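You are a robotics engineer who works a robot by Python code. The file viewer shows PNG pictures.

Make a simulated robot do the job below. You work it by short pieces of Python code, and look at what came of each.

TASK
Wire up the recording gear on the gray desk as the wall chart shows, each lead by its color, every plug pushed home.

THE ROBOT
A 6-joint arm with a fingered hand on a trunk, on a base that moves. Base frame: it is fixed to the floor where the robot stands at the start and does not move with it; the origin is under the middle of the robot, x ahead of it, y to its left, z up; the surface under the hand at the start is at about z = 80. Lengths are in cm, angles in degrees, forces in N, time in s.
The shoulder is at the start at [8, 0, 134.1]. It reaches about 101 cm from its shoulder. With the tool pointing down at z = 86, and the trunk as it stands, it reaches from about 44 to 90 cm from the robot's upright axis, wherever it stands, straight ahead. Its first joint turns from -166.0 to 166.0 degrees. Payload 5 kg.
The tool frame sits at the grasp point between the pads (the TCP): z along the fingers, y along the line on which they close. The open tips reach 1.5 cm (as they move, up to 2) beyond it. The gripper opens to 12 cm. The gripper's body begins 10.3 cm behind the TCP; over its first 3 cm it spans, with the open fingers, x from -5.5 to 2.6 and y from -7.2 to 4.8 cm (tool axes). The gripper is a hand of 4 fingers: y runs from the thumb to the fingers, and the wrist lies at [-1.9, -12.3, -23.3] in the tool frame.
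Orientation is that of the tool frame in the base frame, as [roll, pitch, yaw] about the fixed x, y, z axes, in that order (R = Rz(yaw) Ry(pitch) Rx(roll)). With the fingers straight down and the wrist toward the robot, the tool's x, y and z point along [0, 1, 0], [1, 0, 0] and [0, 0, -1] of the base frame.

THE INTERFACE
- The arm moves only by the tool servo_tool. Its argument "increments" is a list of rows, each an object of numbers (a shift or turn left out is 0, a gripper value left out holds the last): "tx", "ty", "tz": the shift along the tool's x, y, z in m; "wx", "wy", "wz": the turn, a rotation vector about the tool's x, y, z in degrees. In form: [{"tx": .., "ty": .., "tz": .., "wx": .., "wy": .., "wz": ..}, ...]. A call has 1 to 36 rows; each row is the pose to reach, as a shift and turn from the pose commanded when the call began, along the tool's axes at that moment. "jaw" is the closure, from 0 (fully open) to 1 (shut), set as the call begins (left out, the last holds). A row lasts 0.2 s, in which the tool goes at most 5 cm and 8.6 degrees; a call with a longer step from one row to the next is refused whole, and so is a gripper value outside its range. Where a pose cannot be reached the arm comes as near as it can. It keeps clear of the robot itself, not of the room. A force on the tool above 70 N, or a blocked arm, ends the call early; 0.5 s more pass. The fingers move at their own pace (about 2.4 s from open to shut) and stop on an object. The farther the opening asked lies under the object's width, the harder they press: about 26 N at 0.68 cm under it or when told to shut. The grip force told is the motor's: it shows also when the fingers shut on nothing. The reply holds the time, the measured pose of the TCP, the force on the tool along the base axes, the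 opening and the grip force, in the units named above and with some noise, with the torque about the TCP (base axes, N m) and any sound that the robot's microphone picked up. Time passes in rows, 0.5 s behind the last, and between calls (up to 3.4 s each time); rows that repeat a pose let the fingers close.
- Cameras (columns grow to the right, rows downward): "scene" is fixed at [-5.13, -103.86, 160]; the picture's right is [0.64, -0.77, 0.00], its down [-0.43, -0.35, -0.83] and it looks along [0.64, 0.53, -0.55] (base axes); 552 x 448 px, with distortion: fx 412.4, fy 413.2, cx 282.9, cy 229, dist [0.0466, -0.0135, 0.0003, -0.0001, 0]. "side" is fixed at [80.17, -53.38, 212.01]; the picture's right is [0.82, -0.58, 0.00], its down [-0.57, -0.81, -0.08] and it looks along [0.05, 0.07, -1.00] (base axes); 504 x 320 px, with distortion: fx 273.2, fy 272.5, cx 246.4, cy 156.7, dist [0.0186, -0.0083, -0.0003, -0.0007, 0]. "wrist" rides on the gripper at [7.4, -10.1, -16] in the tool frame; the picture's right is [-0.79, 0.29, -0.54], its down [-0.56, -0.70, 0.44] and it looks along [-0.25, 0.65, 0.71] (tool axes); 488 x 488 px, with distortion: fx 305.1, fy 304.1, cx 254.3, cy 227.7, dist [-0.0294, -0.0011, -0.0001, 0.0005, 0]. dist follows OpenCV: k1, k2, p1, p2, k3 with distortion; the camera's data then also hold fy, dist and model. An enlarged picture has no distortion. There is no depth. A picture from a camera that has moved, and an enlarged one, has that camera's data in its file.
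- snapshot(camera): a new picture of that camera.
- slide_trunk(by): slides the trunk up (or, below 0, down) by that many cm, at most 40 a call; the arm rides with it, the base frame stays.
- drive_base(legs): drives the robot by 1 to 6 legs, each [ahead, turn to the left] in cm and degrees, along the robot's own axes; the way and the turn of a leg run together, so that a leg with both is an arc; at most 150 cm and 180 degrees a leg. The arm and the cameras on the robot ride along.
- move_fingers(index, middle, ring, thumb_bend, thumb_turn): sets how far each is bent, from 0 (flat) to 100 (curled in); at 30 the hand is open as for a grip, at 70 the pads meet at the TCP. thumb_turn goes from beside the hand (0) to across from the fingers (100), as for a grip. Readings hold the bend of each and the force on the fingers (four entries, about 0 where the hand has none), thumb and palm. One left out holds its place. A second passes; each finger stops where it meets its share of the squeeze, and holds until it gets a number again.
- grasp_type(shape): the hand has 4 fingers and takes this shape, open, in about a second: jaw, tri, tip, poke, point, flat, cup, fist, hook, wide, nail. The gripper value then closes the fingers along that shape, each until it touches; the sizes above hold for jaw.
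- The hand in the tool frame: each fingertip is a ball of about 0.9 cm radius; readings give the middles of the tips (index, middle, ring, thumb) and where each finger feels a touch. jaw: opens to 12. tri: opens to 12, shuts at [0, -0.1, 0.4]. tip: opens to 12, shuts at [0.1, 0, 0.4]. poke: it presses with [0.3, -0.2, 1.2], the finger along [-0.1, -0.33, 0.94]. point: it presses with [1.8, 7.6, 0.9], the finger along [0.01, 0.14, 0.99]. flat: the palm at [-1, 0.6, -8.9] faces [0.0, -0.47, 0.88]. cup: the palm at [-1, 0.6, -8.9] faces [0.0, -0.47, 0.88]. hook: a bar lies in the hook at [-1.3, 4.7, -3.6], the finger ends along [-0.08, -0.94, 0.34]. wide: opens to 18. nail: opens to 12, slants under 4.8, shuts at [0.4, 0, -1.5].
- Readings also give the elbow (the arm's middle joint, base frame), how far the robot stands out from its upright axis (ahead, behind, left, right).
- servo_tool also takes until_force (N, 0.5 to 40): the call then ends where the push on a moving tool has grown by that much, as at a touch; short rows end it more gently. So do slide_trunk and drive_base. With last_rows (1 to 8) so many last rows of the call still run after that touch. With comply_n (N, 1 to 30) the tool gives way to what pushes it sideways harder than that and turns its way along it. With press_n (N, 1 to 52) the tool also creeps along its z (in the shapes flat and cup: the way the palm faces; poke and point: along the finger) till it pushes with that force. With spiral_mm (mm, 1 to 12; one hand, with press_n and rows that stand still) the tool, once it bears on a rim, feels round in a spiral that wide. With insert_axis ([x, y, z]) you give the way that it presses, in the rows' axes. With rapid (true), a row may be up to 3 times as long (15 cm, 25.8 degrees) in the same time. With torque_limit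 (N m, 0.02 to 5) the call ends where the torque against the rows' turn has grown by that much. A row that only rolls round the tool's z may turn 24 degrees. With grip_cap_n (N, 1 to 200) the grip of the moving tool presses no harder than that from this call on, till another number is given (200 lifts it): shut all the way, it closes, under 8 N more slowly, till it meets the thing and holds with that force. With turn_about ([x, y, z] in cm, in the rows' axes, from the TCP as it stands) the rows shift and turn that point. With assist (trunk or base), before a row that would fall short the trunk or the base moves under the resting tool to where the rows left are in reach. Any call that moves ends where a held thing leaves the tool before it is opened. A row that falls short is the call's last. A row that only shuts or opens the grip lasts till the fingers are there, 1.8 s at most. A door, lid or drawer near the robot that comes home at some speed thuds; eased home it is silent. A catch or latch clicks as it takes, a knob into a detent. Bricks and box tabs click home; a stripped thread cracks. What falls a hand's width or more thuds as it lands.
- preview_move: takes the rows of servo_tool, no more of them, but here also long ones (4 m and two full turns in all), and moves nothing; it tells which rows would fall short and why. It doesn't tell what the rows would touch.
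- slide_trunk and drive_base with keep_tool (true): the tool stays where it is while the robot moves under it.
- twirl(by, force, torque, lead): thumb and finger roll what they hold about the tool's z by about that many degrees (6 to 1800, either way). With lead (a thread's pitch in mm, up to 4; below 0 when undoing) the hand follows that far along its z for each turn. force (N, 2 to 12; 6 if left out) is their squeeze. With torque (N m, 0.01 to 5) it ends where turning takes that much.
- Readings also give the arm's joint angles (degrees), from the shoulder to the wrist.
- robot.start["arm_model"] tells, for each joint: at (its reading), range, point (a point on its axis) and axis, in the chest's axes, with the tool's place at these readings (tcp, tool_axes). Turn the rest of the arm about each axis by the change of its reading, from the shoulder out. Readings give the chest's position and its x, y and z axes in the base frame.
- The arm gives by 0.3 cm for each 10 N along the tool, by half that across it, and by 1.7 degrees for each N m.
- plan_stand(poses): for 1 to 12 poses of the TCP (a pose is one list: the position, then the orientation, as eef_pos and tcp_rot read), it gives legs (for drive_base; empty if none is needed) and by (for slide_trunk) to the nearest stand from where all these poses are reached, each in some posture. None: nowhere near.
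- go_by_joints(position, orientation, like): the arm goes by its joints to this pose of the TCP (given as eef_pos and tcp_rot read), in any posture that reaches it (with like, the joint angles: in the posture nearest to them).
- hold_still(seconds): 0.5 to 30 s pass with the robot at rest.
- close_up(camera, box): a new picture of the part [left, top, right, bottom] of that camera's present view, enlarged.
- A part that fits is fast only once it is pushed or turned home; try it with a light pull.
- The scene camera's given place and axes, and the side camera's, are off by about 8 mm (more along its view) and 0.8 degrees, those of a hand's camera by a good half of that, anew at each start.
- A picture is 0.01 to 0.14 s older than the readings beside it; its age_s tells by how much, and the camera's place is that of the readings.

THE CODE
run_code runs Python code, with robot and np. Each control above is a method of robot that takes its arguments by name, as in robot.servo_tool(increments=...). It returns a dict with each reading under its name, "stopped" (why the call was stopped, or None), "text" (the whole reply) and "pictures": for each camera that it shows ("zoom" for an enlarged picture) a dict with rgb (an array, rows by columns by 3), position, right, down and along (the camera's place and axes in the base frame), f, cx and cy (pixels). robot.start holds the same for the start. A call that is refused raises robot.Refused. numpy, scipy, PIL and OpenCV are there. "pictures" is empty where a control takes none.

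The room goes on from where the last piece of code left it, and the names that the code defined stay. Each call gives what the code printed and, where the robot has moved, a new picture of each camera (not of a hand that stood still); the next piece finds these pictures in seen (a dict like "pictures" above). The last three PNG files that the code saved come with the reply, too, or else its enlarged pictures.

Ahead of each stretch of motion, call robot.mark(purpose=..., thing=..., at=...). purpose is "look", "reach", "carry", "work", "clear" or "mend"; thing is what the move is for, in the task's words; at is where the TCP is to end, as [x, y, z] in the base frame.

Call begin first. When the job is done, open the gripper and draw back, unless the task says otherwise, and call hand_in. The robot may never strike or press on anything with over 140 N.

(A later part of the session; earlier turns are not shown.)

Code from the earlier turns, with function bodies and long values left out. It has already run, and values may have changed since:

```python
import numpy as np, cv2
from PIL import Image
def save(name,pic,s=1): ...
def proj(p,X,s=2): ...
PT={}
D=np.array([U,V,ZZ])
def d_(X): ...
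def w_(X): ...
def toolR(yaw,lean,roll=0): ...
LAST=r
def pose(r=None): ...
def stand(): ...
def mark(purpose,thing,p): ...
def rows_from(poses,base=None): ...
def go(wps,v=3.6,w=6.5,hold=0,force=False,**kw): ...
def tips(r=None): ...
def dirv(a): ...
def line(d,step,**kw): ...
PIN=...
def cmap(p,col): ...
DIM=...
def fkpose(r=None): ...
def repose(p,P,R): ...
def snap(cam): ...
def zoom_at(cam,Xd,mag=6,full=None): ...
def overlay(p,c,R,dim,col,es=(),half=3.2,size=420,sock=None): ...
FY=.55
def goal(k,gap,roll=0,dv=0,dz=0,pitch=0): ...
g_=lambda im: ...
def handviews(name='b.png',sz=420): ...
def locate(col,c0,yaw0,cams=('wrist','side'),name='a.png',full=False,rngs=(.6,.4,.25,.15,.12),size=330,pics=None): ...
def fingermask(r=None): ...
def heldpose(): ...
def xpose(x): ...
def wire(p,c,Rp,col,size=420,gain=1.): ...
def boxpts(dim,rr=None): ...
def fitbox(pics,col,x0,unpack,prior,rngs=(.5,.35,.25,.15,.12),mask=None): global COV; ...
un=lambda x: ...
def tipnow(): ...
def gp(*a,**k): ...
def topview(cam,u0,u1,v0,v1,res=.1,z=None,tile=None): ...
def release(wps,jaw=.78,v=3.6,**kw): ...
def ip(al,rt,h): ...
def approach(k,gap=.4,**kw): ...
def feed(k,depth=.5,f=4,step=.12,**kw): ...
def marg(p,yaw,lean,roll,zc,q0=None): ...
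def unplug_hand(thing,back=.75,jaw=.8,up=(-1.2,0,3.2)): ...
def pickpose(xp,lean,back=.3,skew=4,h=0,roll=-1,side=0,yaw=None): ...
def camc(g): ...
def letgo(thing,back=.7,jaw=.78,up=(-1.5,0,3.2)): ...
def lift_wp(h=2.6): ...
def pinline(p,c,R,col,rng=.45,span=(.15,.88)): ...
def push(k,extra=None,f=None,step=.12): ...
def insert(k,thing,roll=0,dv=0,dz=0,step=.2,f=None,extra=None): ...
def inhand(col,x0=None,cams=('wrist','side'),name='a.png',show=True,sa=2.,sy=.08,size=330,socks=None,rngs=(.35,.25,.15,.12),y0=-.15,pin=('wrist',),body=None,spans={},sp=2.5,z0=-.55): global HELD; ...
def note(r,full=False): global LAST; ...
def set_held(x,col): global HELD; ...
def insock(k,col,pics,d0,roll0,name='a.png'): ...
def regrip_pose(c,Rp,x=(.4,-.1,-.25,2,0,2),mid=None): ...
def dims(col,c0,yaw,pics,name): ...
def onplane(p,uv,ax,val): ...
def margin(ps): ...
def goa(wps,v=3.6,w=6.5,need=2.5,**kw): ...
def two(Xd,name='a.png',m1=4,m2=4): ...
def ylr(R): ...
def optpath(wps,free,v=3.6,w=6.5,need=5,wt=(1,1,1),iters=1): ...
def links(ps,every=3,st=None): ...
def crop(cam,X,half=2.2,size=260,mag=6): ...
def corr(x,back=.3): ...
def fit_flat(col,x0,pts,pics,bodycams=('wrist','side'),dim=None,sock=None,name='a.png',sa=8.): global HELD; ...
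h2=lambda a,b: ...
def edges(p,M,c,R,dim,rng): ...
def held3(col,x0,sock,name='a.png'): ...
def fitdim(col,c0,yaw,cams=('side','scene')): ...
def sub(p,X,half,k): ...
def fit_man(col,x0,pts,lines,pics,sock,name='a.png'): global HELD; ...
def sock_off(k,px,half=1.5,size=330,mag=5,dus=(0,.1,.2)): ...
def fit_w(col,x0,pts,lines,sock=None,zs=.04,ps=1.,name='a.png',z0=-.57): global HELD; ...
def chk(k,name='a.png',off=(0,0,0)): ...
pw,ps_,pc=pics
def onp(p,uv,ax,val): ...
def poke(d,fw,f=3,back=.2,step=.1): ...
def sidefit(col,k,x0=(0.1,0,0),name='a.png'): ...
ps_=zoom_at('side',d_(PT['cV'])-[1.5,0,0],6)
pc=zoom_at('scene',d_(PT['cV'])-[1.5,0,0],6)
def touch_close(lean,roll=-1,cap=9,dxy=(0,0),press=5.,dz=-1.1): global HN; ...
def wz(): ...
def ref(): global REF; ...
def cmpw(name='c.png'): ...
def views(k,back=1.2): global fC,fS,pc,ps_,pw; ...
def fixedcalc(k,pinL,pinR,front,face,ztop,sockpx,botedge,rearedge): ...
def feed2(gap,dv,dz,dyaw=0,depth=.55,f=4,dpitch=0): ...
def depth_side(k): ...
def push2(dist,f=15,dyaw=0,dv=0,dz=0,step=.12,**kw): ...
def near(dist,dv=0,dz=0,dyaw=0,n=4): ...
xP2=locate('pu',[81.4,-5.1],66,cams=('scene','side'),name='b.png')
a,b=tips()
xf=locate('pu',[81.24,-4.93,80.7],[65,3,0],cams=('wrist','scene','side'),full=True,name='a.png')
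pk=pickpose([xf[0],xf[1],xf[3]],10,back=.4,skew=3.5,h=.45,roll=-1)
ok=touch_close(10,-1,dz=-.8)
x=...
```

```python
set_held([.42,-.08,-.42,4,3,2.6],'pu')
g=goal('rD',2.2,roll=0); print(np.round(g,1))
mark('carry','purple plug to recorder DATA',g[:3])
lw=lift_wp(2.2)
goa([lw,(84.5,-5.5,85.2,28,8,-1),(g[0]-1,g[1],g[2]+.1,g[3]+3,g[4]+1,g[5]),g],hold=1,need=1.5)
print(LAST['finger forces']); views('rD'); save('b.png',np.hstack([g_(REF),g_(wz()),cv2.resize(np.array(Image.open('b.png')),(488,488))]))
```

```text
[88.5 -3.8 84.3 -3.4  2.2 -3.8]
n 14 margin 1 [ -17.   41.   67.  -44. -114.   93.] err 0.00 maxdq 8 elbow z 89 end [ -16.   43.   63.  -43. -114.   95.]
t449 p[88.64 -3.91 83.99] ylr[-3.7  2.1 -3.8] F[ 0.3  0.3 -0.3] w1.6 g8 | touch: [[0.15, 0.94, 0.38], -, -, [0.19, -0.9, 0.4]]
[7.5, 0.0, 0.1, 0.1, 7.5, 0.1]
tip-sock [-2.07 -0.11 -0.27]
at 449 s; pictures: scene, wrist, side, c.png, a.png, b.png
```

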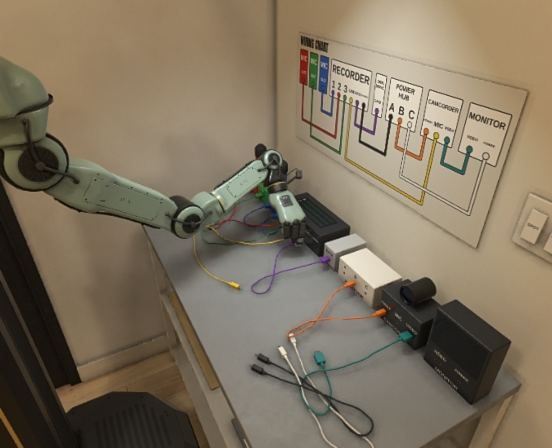

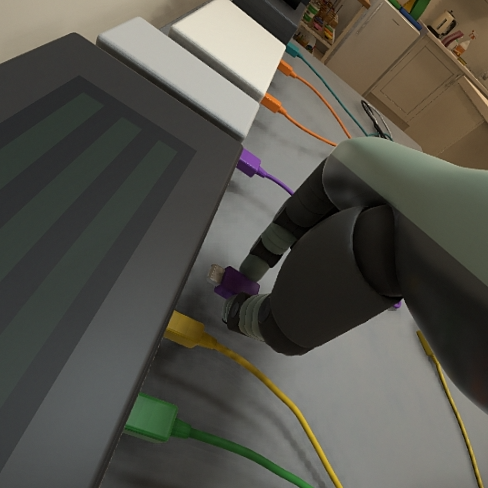

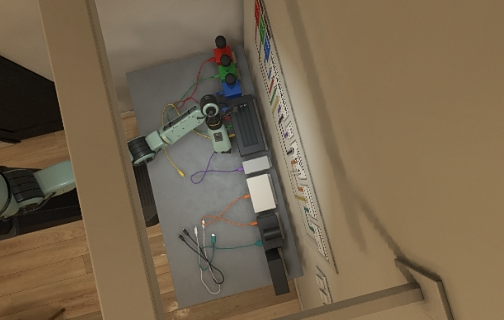

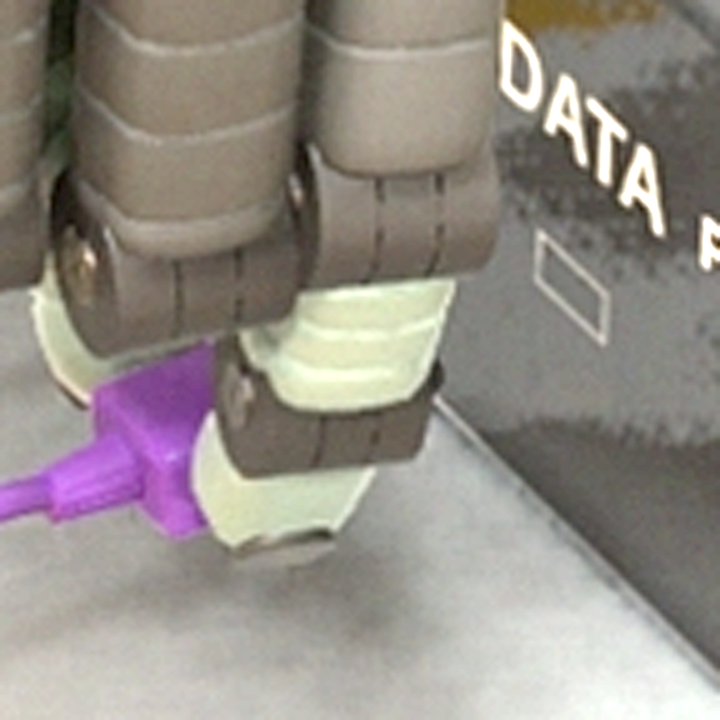

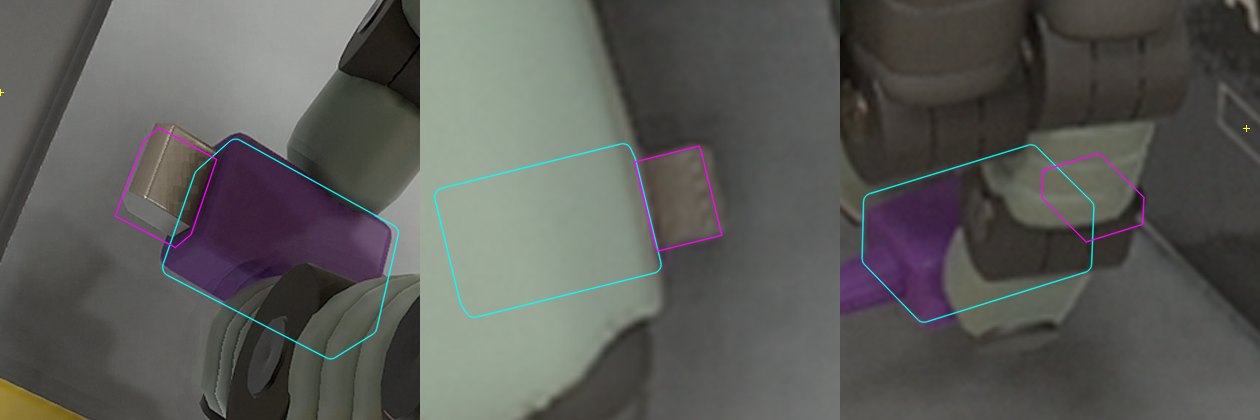

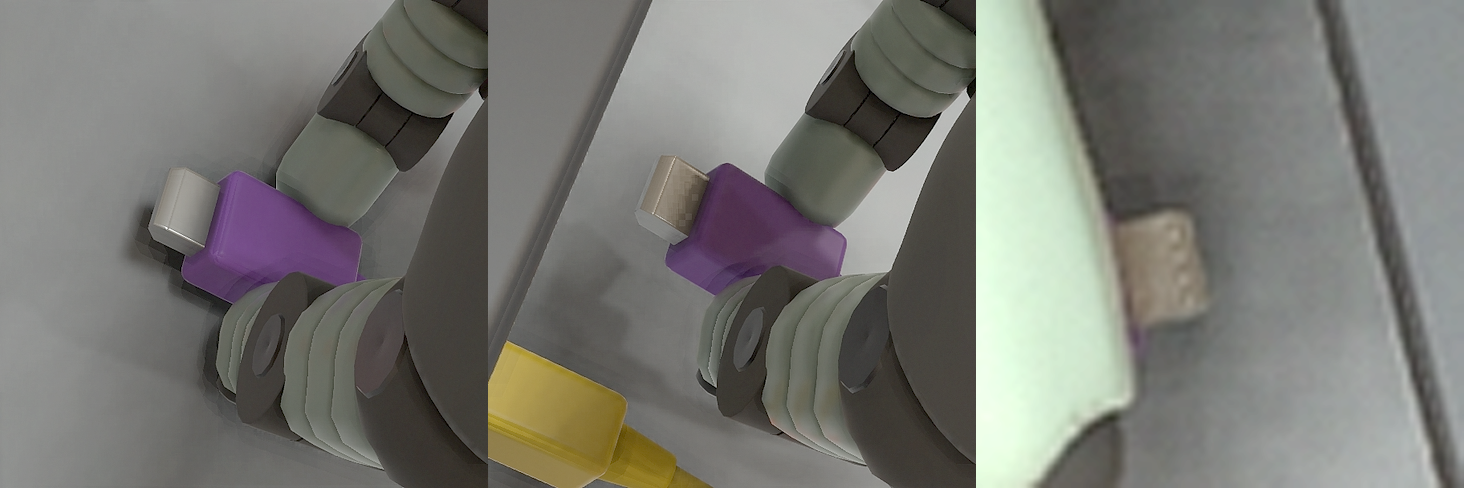

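```python
save('a.png',g_(pw['rgb']),2)
im,fS=sub(ps_,tipnow()-[.3,0,0],30,11); save('b.png',im)
im2,fC=sub(pc,tipnow()-[1.8,0,0],50,8); save('c.png',im2)
```

```text
at 449 s; pictures: a.png, b.png, c.png
```

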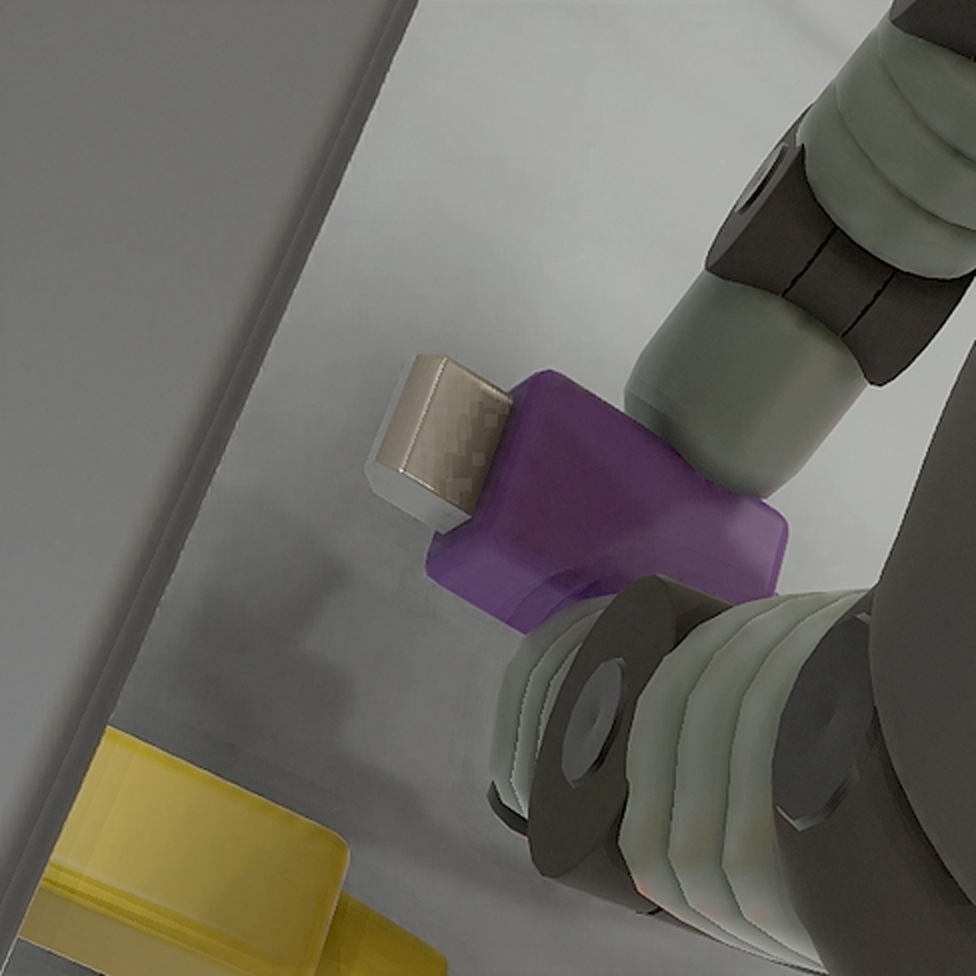

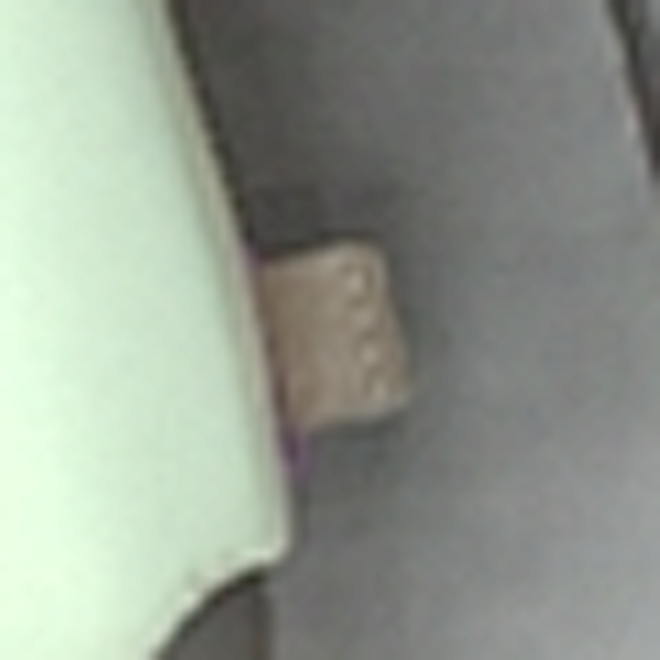

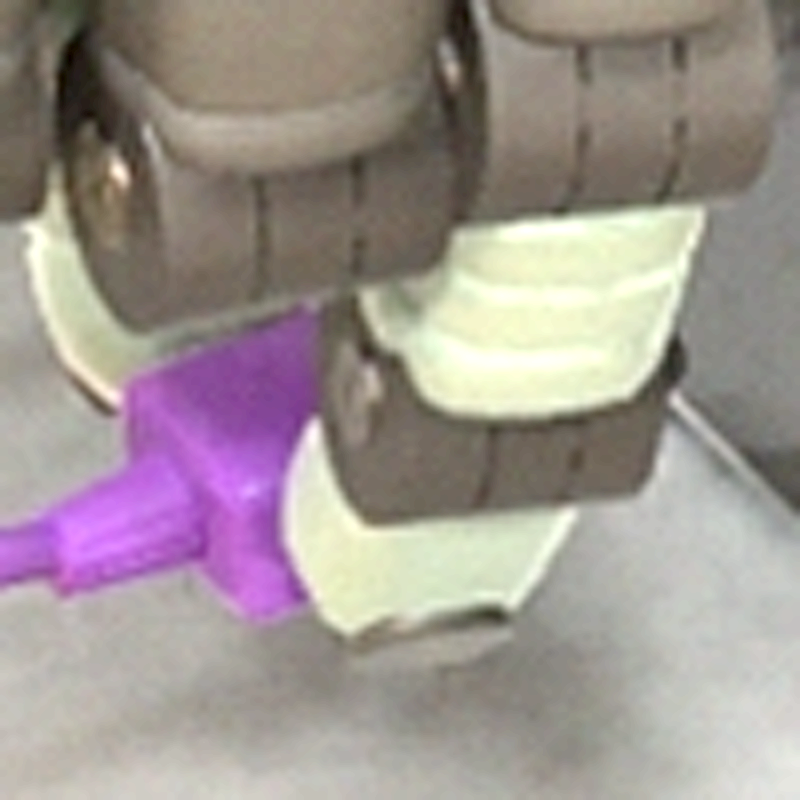

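```python
Lb,Wb,Hb=np.array(DIM['pu'])/2; L=PIN['pu'][0]; w2=PIN['pu'][1]/2; hh=PIN['pu'][2]/2; e=.045; ch=.2
pts=[(pw,h2(444,356),[Lb+L-ch,-w2,hh]),(pw,h2(401,472),[Lb+L-ch,w2,hh]),(pw,h2(375,492),[Lb+L-ch,w2,-hh]),(pc,fC(686,355),[Lb+L,-w2+.1,hh-.08])]
lines=[(pw,[h2(444,356),h2(512,396)],[0,-w2,hh],[3,-w2,hh]),(pw,[h2(401,472),h2(470,514)],[0,w2,hh],[3,w2,hh]),(pw,[h2(375,492),h2(437,531)],[0,w2,-hh],[3,w2,-hh]),
 (pw,[h2(556,374),h2(620,412),h2(690,458),h2(778,506)],[-1,-Wb+e,Hb-e],[1,-Wb+e,Hb-e]),(pw,[h2(432,579),h2(522,633)],[-1,Wb-e,-Hb+e],[1,Wb-e,-Hb+e]),
 (pw,[h2(789,530),h2(777,590)],[-Lb+e/2,-1,Hb-e*1.5],[-Lb+e/2,1,Hb-e*1.5]),
 (ps_,[fS(265,262),fS(350,241)],[0,w2,0],[3,w2,0]),(ps_,[fS(305,431),fS(385,413)],[0,-w2,0],[3,-w2,0]),(ps_,[fS(386,262),fS(413,385)],[Lb+L,-1,0],[Lb+L,1,0]),
 (pc,[fC(270,617),fC(303,604)],[-1,-Wb+e,-Hb+e],[1,-Wb+e,-Hb+e]),(pc,[fC(200,565),fC(245,612)],[-Lb+e,-1,-Hb+e],[-Lb+e,1,-Hb+e]),(pc,[fC(140,376),fC(298,311)],[-1,Wb-e,Hb-e],[1,Wb-e,Hb-e])]
x=fit_man('pu',[.42,-.08,-.42,4,6,2.6],pts,lines,[pw,ps_,pc],'rD')
print(onp(ps_,fS(399,323),2,83.3).round(2), d_(PT['rD']).round(2))
```

```text
[ 0.43 -0.08 -0.38  3.36  6.39  3.61  0.01 -0.    0.03 -0.04 -0.01  0.11] 
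sd [0.04 0.05 0.07 0.39 0.52 0.91] ypr [-0.3  3.3  1. ] tip-sock [-1.97 -0.14 -0.09] 
 [ 0.5  1.2  0.1  0.4 -0.1  0.4 -0.5 -0.1  1.4  0.4  0.1  0.1  0.2 -0.6  0.8  0.5 -0.2 -0.1  0.6  0.1 -0.6  0.9 -0.5 -0.2  0.5 -0.9  2.1 -0.9 -2.1  0.1 -0.9
 -1.4 -1.4  1.   1.5  0.4 -0.3  0.  -0.2 -0.   0.3  1.8 -0.5]
[91.6  -3.98 83.3 ] [93.53 -3.85 83.44]
at 449 s; pictures: a.png
```

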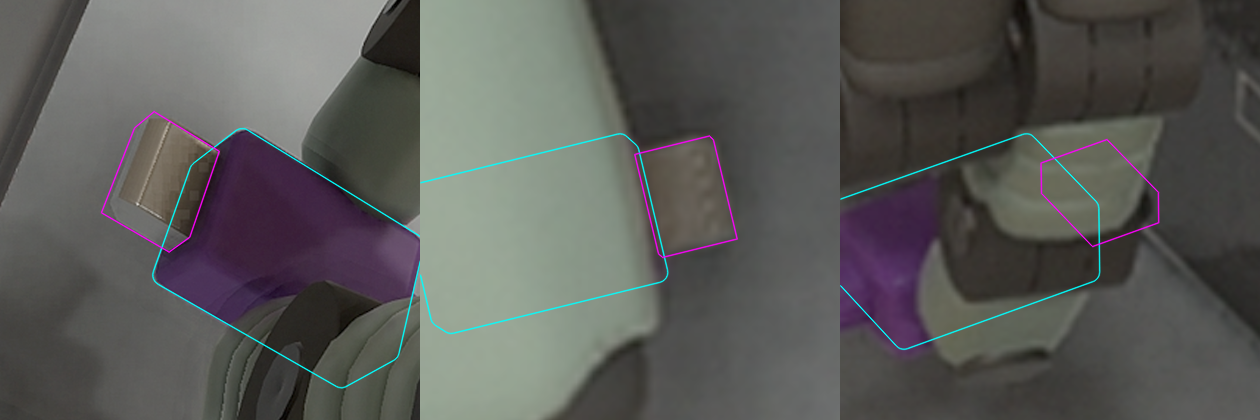

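```python
mark('work','purple plug into recorder DATA',goal('rD',-.9)[:3])
near(1.62,.14,.15,.7,n=5)
def look(k):
    global pw,ps_,pc,fS,fC
    S_=d_(PT[k]); ps_=zoom_at('side',S_-[.5,0,0],6); pc=zoom_at('scene',S_-[1,0,0],6); pw=zoom_at('wrist',tipnow()-[1,0,0],4)
    im,fS=sub(ps_,S_-[.6,0,0],30,10); im2,fC=sub(pc,S_-[1.8,0,0],60,5)
    for dv_ in (-.5,.5) if PIN[HELD['col']][1]<1.3 else (-.6,.6):
        A=proj(ps_,np.array([S_+[-1.6,dv_,0],S_+[.8,dv_,0]])@D,1); o=fS(0,0); A=((A-o)*10).round().astype(int); cv2.line(im,tuple(A[0].tolist()),tuple(A[1].tolist()),(255,255,0),1)
    save('a.png',np.hstack([im,im2])); print('tip-sock',(tipnow()-S_).round(2))
look('rD')
```

```text
t450 p[90.15 -3.71 84.1 ] ylr[-3.1  2.1 -3.8] F[ 0.4 -0.4  0.1] w1.6 g9 | touch: [[0.21, 0.9, 0.39], -, -, [0.19, -0.89, 0.25]]
tip-sock [-0.46  0.09  0.02]
at 450 s; pictures: scene, wrist, side, a.png
```

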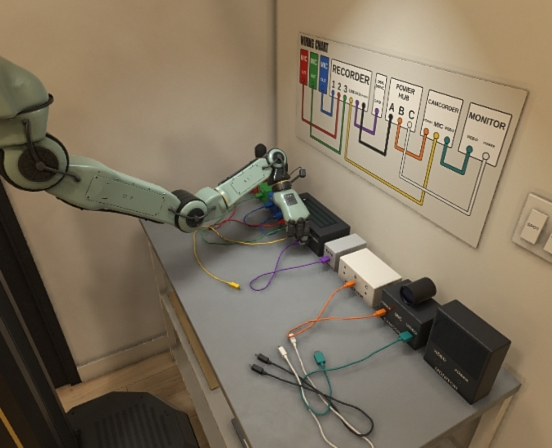

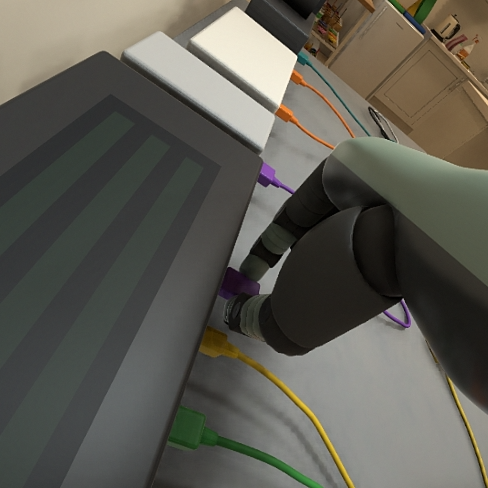

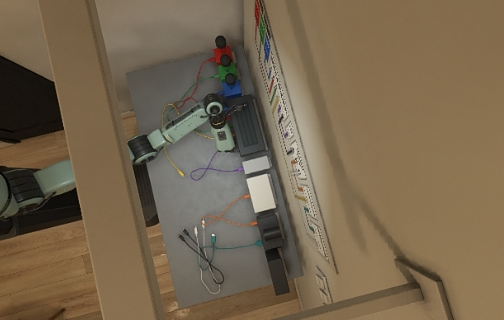

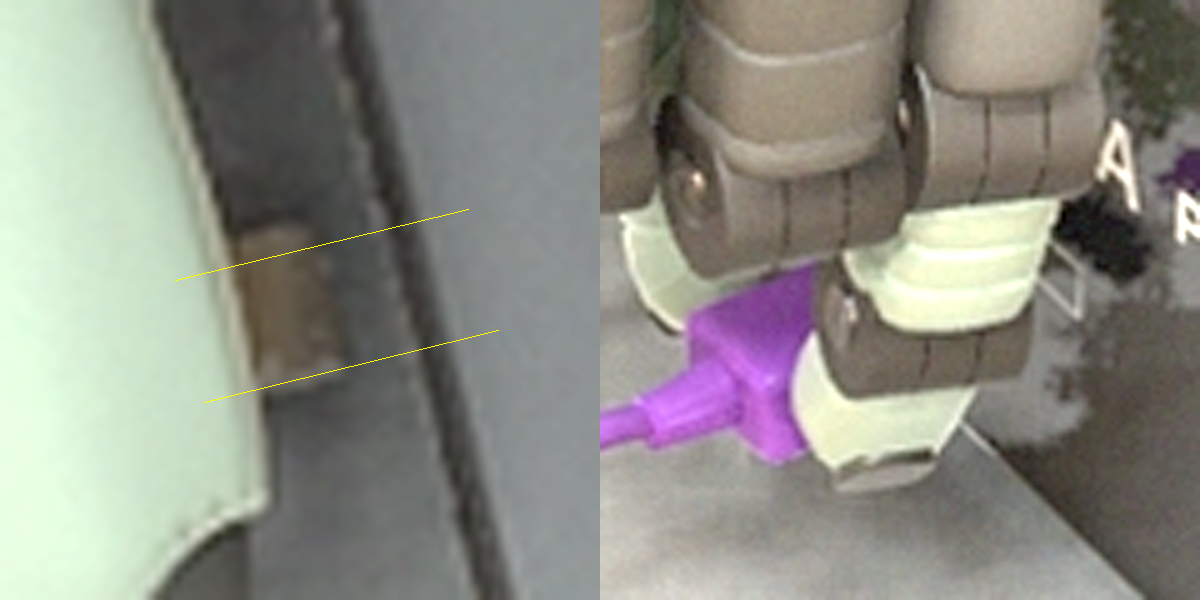

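```python
r=feed2(.5,-.05,0,depth=.6,f=5); look('rD')
```

```text
t452 p[91.1  -3.86 83.97] ylr[-3.   2.1 -3.8] F[-3.9 -1.1  0.5] w1.5 g9 | touch: [[0.07, 0.93, 0.37], -, -, [0.13, -0.93, 0.24]]
tip-sock [ 0.49 -0.05 -0.11]
at 453 s; pictures: scene, wrist, side, a.png
```

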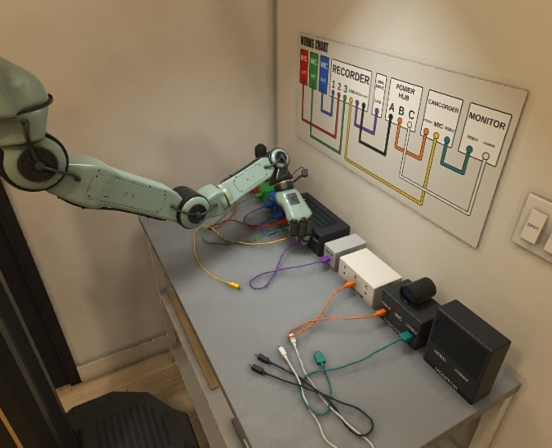

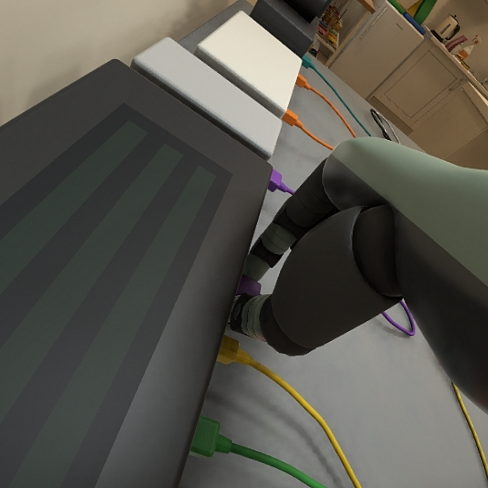

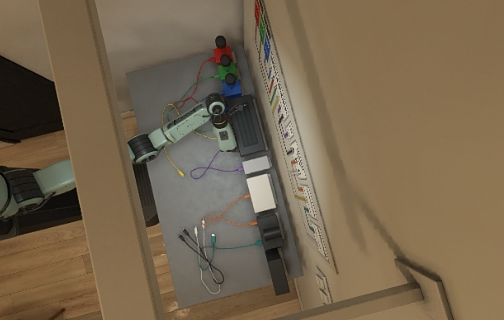

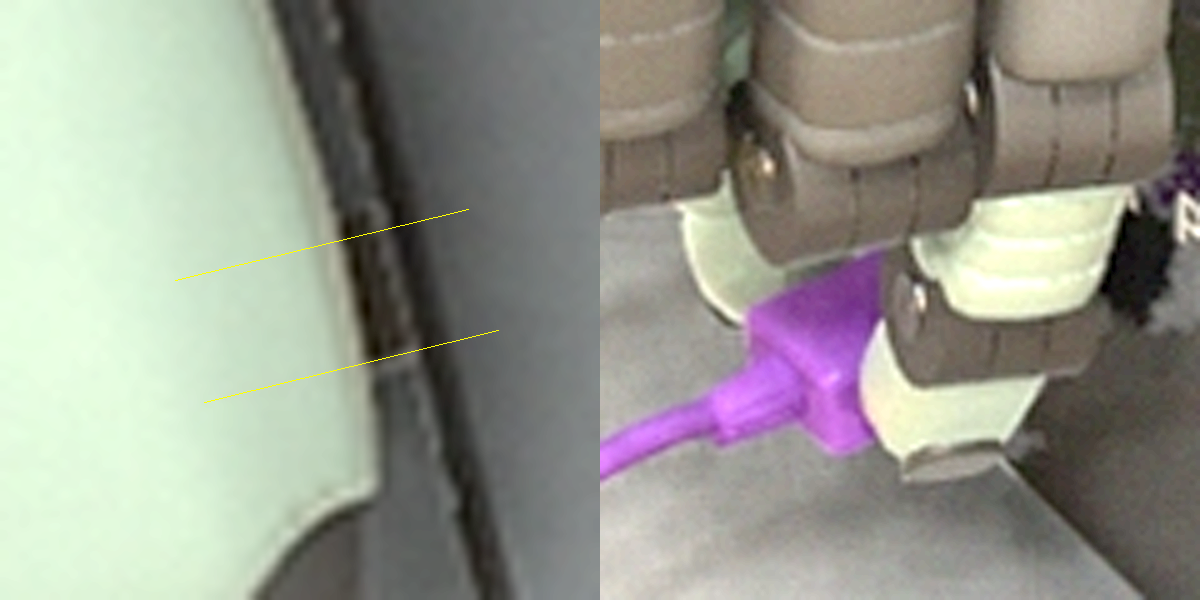

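```python
P,R=pose(); e=dirv(FY)
r=note(robot.servo_tool(increments=rows_from([(P,R)]+[(P+e*s,R) for s in np.arange(.1,1.15,.11)]),until_force=13,grip_cap_n=200)); look('rD')
```

```text
t455 p[91.88 -3.84 84.12] ylr[-3.2  1.8 -4. ] F[-13.3  -1.1   2.8] w1.3 g26 | touch: [[0.1, 1.0, 0.36], -, -, [-0.12, -0.8, 0.34]] | heard: snap
tip-sock [ 1.26 -0.05  0.02]
at 455 s; pictures: scene, wrist, side, a.png
```

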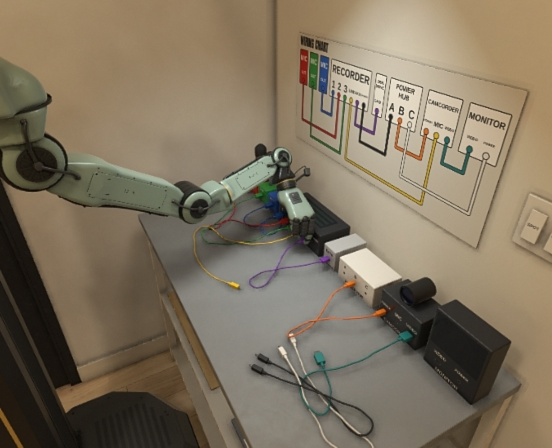

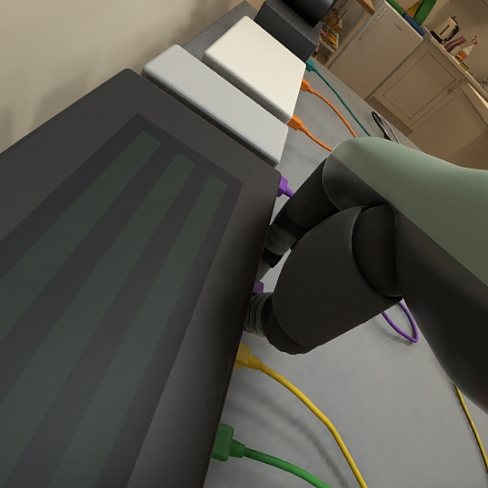

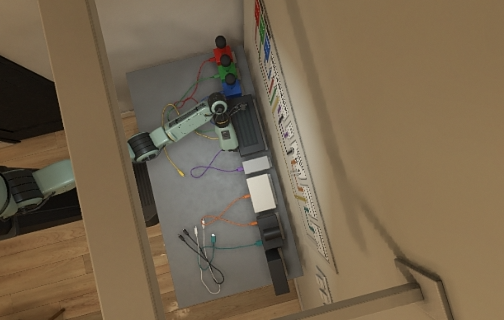

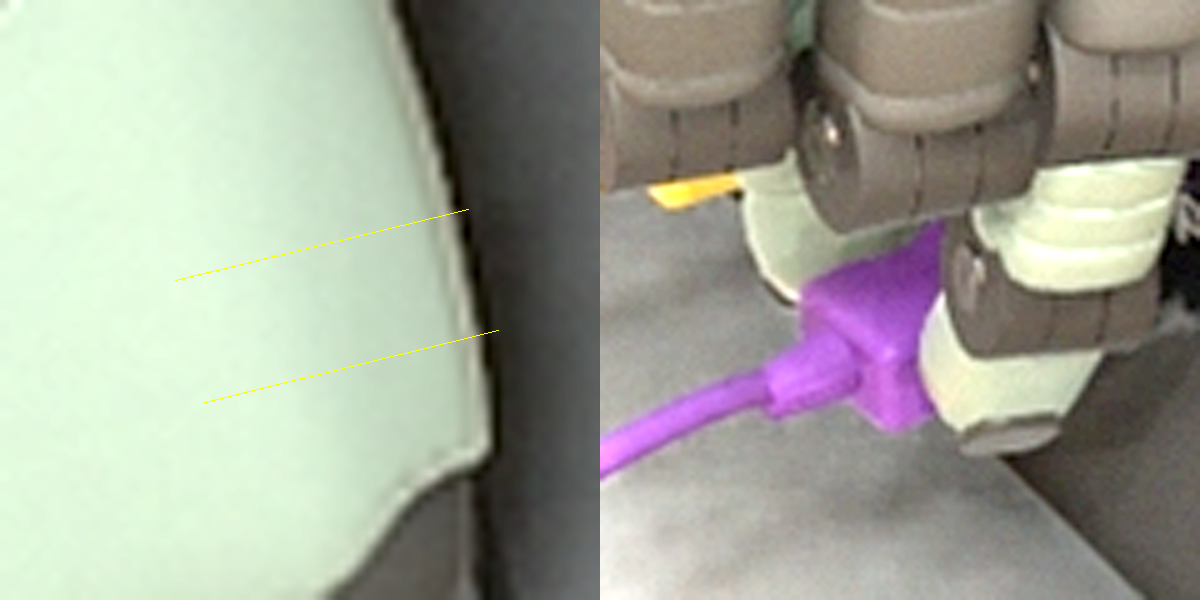

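```python
save('a.png',topview('side',52,92,-72,-28,res=.05))
save('b.png',g_(zoom_at('scene',[66,-52,81],5)['rgb']),2)
save('c.png',g_(zoom_at('scene',[67,-60,81],6)['rgb']),2)
```

```text
at 455 s; pictures: a.png, b.png, c.png
```

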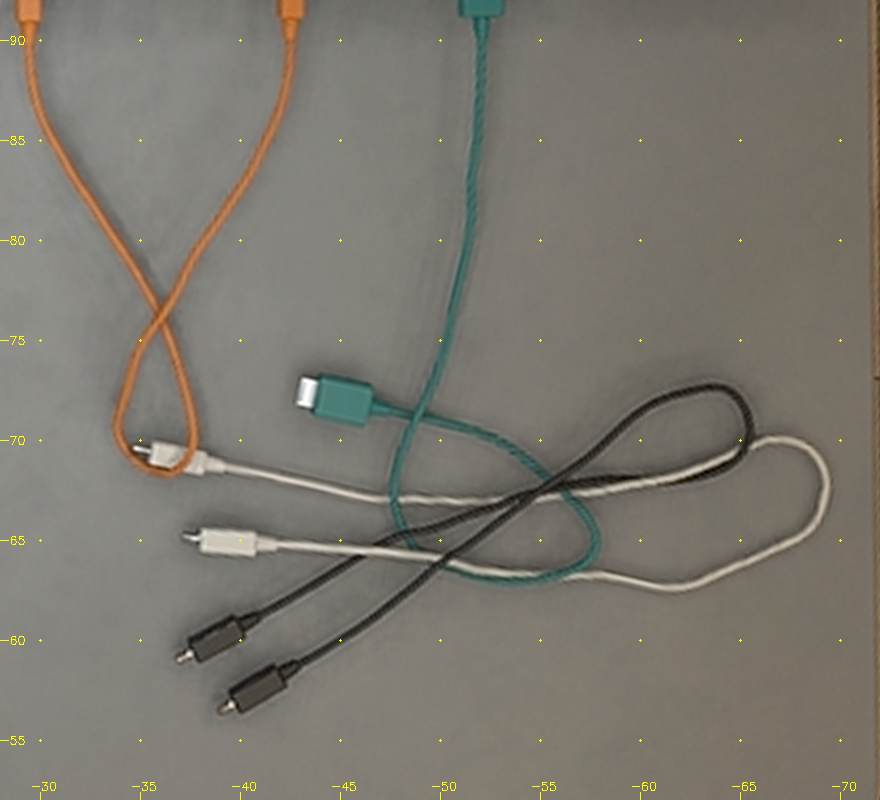

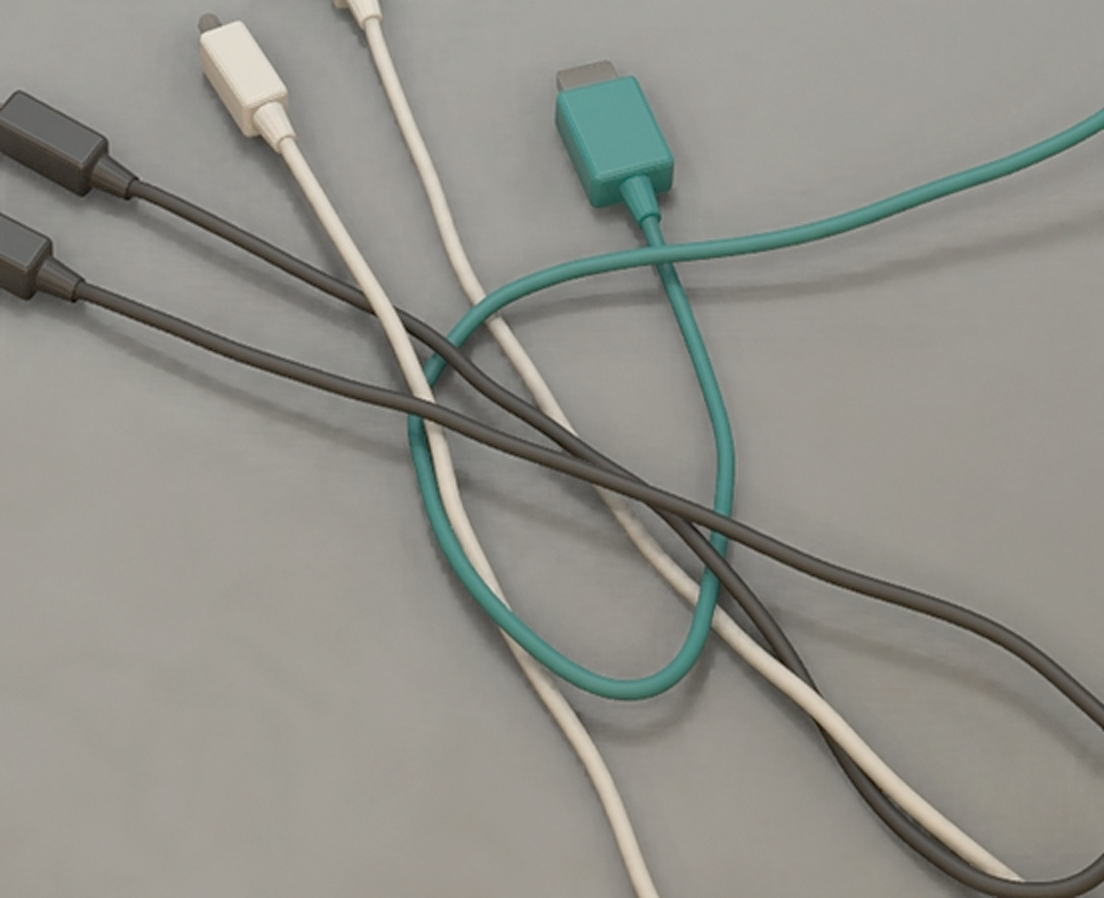

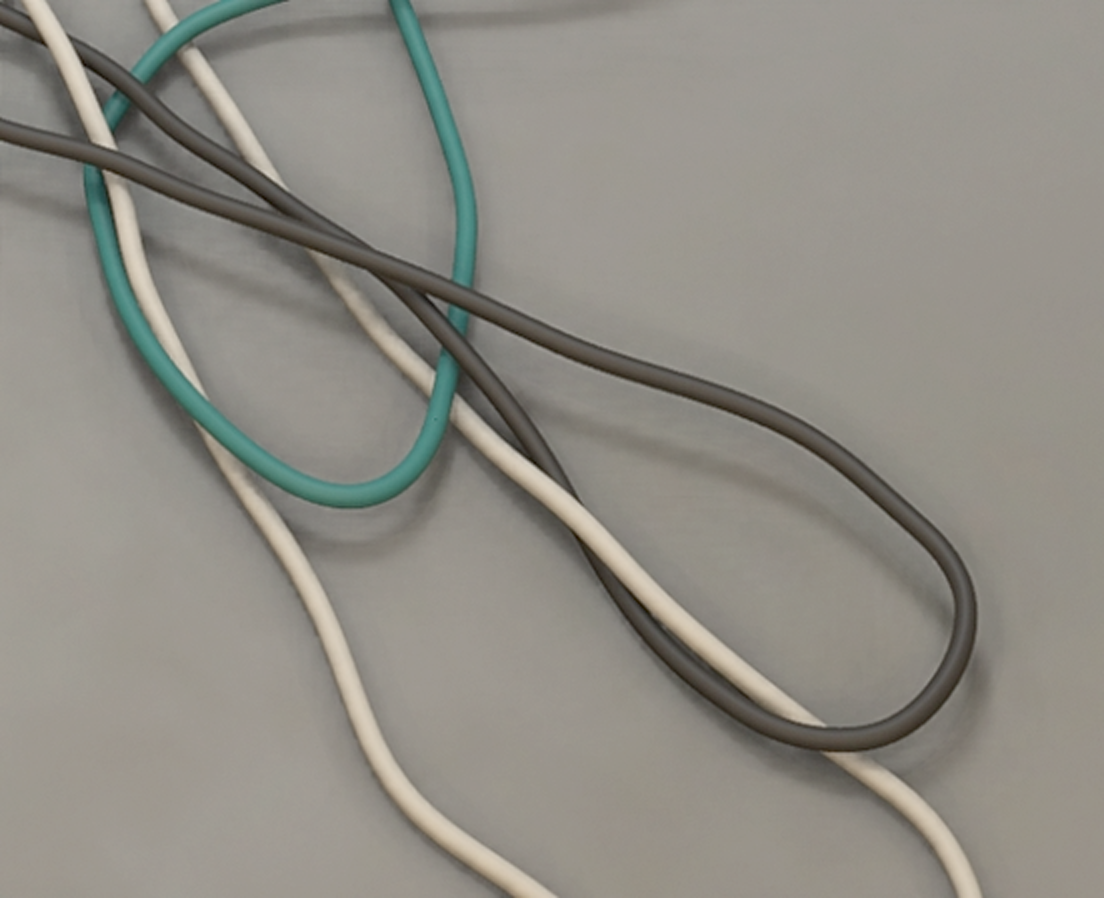

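```python
xY2=locate('ye',[64.2,-11.3],-64,cams=('side','scene'),name='a.png')
st=stand()
for zc in (150,152,154,156):
    pk=pickpose(xY2,6,back=.4,skew=0,roll=-.5); print(zc,marg(pk[:3],*pk[3:],zc))
for zc in (127,129,131,133): print(zc,marg([92.4,-46.7,84.3],-4,6,-1,zc))
save('b.png',topview('side',52,96,-30,28,res=.07))
```

```text
ye [ 64.19 -11.38 -60.14] [73, 81]
150 -1(67,-116,157)
152 2(62,-112,159)
154 6(57,-108,160)
156 9(51,-104,162)
127 32(46,-82,74)
129 35(43,-79,75)
131 38(40,-76,77)
133 33(35,-73,80)
at 455 s; pictures: a.png, b.png
```

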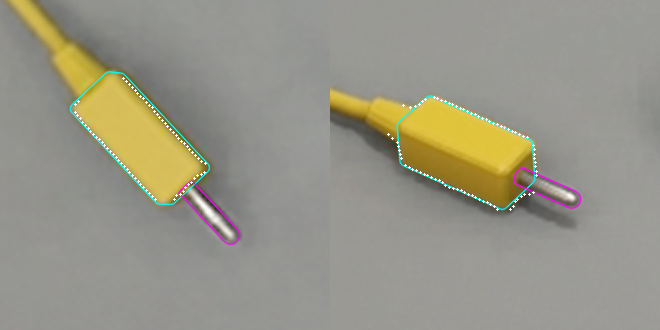

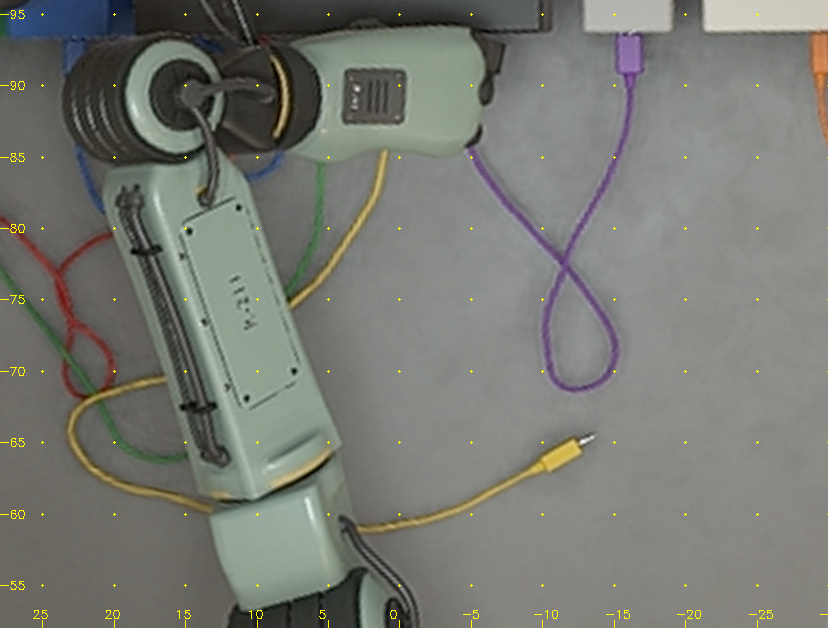

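```python
mark('clear','purple plug in the recorder',pose()[0]+[-1,0,3])
r=line(-dirv(FY)*.7,.35)
P,R=pose(); y=ylr(R); release([tuple(P+[-1,0,3.2])+(y[0]+1,y[1]+3,y[2])],jaw=.78,v=1.7)
pk=pickpose(xY2,6,back=.4,skew=1,h=.6,roll=-.5)
mark('reach','other yellow plug',pk[:3])
note(robot.slide_trunk(by=26.5)); print(stand())
save('b.png',topview('scene',55,96,-5,35,res=.06))
W=optpath([(80,-6,103,-15,16,0),(70,-10,91,-40,13,0),(pk[0]+.2,pk[1],pk[2]+2,-54,9,0),pk],[0,1,2],need=2,wt=(.6,1,1.5)); print(np.round(W,1))
goa(W,need=1.,jaw=.79)
x=locate('ye',xY2[:2],xY2[2],cams=('wrist','scene'))
a,b=tips(); print(a.round(2),b.round(2),np.round(corr(x,.4),2))
```

```text
t456 p[91.61 -3.61 84.12] ylr[-3.   2.  -3.8] F[-3.3 -0.2  1.5] w1.3 g25 | touch: [[0.14, 1.0, 0.4], -, -, [0.19, -0.86, 0.33]]
n 4 margin 2 [ -17.   45.   65.  -44. -113.   94.] err 0.00 maxdq 7 elbow z 102 end [ -17.   45.   65.  -44. -113.   94.]
t458 p[90.52 -3.62 87.2 ] ylr[-1.9  5.  -3.8] F[ 0.1  1.2 -1.9] w2.8 g0
t462 p[ 90.65  -3.71 113.63] ylr[-1.9  4.9 -3.8] F[-0.2 -0.2 -0.6] w2.8 g0
(np.float64(16.985047835016417), np.float64(-8.699531599011767), np.float64(0.4408001369017745), np.float64(153.92))
[[ 80.   -6.  103.  -13.2  16.7   0. ]
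 [ 70.  -10.   91.  -33.7  15.2   0.8]
 [ 64.  -11.   84.  -51.1  10.1   0.8]
 [ 63.8 -11.   82.  -61.1   6.   -0.5]]
n 16 margin 2 [ -16.   43.   67.  -44. -113.   94.] err 0.00 maxdq 7 elbow z 115 end [  -9.   18.   59.  -18. -111.  161.]
t465 p[ 63.79 -11.03  82.07] ylr[-61.    6.3  -0.5] F[0.6 0.  0.3] w2.7 g0
ye [ 64.18 -11.46 -59.95] [67, 69]
[ 61.96 -12.26  81.67] [65.7  -9.98 81.76] [0.15 0.01]
at 465 s; pictures: scene, wrist, side, b.png, a.png
```

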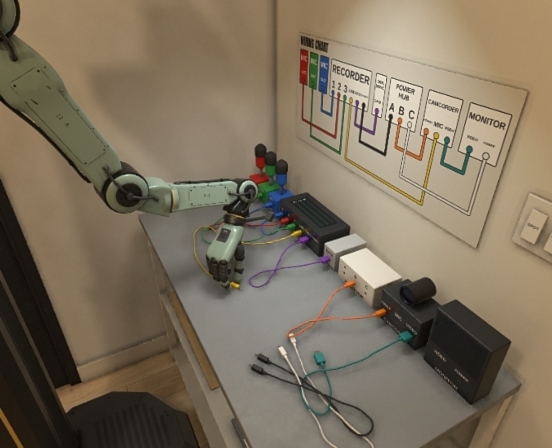

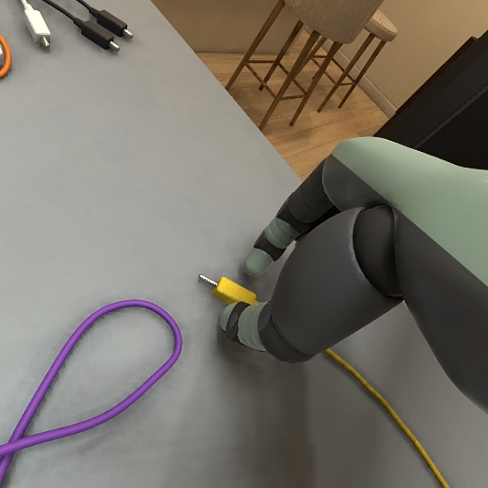

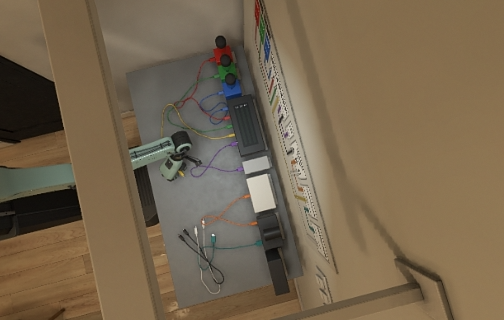

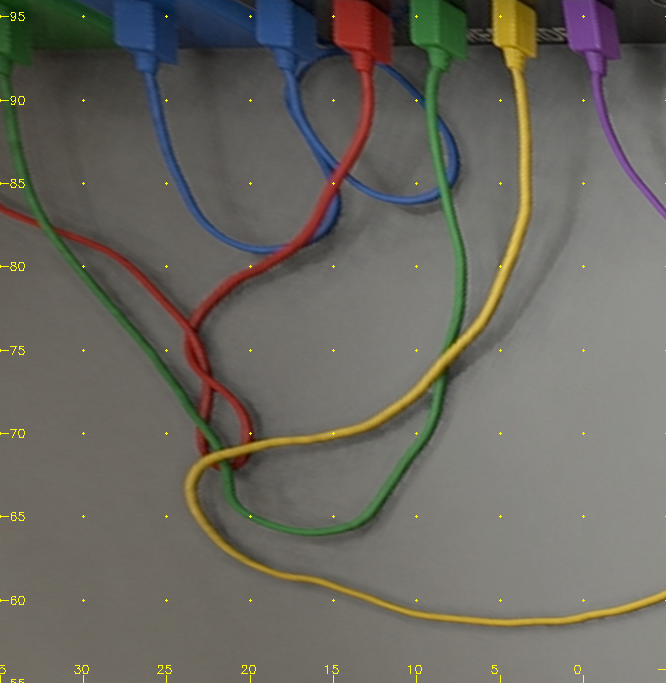

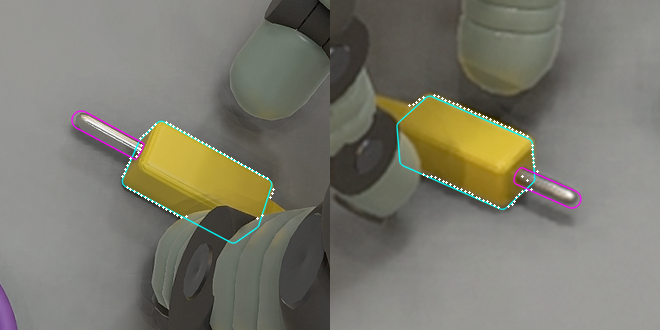

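```python
ok=touch_close(6,-.5,dxy=corr(x,.4),cap=8,press=4)
assert ok
x=inhand('ye',[.4,-.12,-.5,3,0,3],cams=('wrist','scene'),pin=(),body=('wrist','scene'),sp=1.); ref()
PT['cM']=PT['cM']+w_([.08,0,.03])
g=goal('cM',2.0,roll=3); print(np.round(g,1))
mark('carry','yellow plug to camcorder MIC',g[:3])
lw=lift_wp(2.4); lw=lw[:3]+(lw[3]+8,lw[4]+3,lw[5])
goa([lw,(69,-21,96,-28,12,0),(80,-37,104,-10,8,0),(g[0],g[1],g[2]+23)+g[3:]],grip_cap_n=200,need=2)
note(robot.slide_trunk(by=-23)); print(stand())
x=inhand('ye',HELD['x'],cams=('wrist','side','scene'),pin=('wrist',),body=('wrist','side'),socks='cM',sp=1.5); cmpw()
```

```text
t467 p[ 64.07 -11.01  81.52] ylr[-60.8   6.1  -0.2] F[0.4 0.  1.6] w2.6 g0 STOP:force | touch: [-, -, -, [-0.8, -2.39, 1.51]]
tips [ 62.25 -12.24  81.1 ] [ 66.08 -10.06  81.15]
t469 p[ 64.04 -10.99  81.48] ylr[-60.8   6.3  -0.4] F[-0.1 -1.2  3.6] w0.6 g8 | touch: [[0.25, 0.88, 0.68], -, -, [-0.01, -0.81, 0.68]]
inhand [ 0.37 -0.13 -0.51  4.77  0.66  4.17] line [7.9 2.3] n [34, 33] ypr [-56.1   1.    4.2]  pinres []
[ 88.7 -46.7  84.4  -4.2   5.4  -1.7]
adjusted (10, 0) 6
n 20 margin 6 [ -13.    8.   79.  -32. -109.  138.] err 0.00 maxdq 9 elbow z 114 end [ 23.  45.  56. -35. -83.  73.]
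t473 p[ 88.48 -46.97 107.06] ylr[-4.2  5.2 -1.5] F[-0.9 -0.7 -0.1] w0.5 g26 | touch: [[0.2, 0.59, 0.46], -, -, [0.1, -0.62, 0.29]]
t477 p[ 88.52 -47.11  84.05] ylr[-4.1  5.5 -1.6] F[ 0.1 -0.4 -0.5] w0.5 g26 | touch: [[0.34, 0.58, 0.48], -, -, [0.15, -0.57, 0.44]]
(np.float64(17.072687109336844), np.float64(-8.676742180489379), np.float64(0.4354326106454603), np.float64(131.09))
inhand [ 0.35 -0.11 -0.56  0.12  1.04  0.25] line [6.9 2.1] n [32, 29] ypr [-4.   0.5 -0.8] tip-sock [-2.08 -0.78 -0.38] pinres [1.1 0.1]
at 477 s; pictures: scene, wrist, side, a.png, c.png
```

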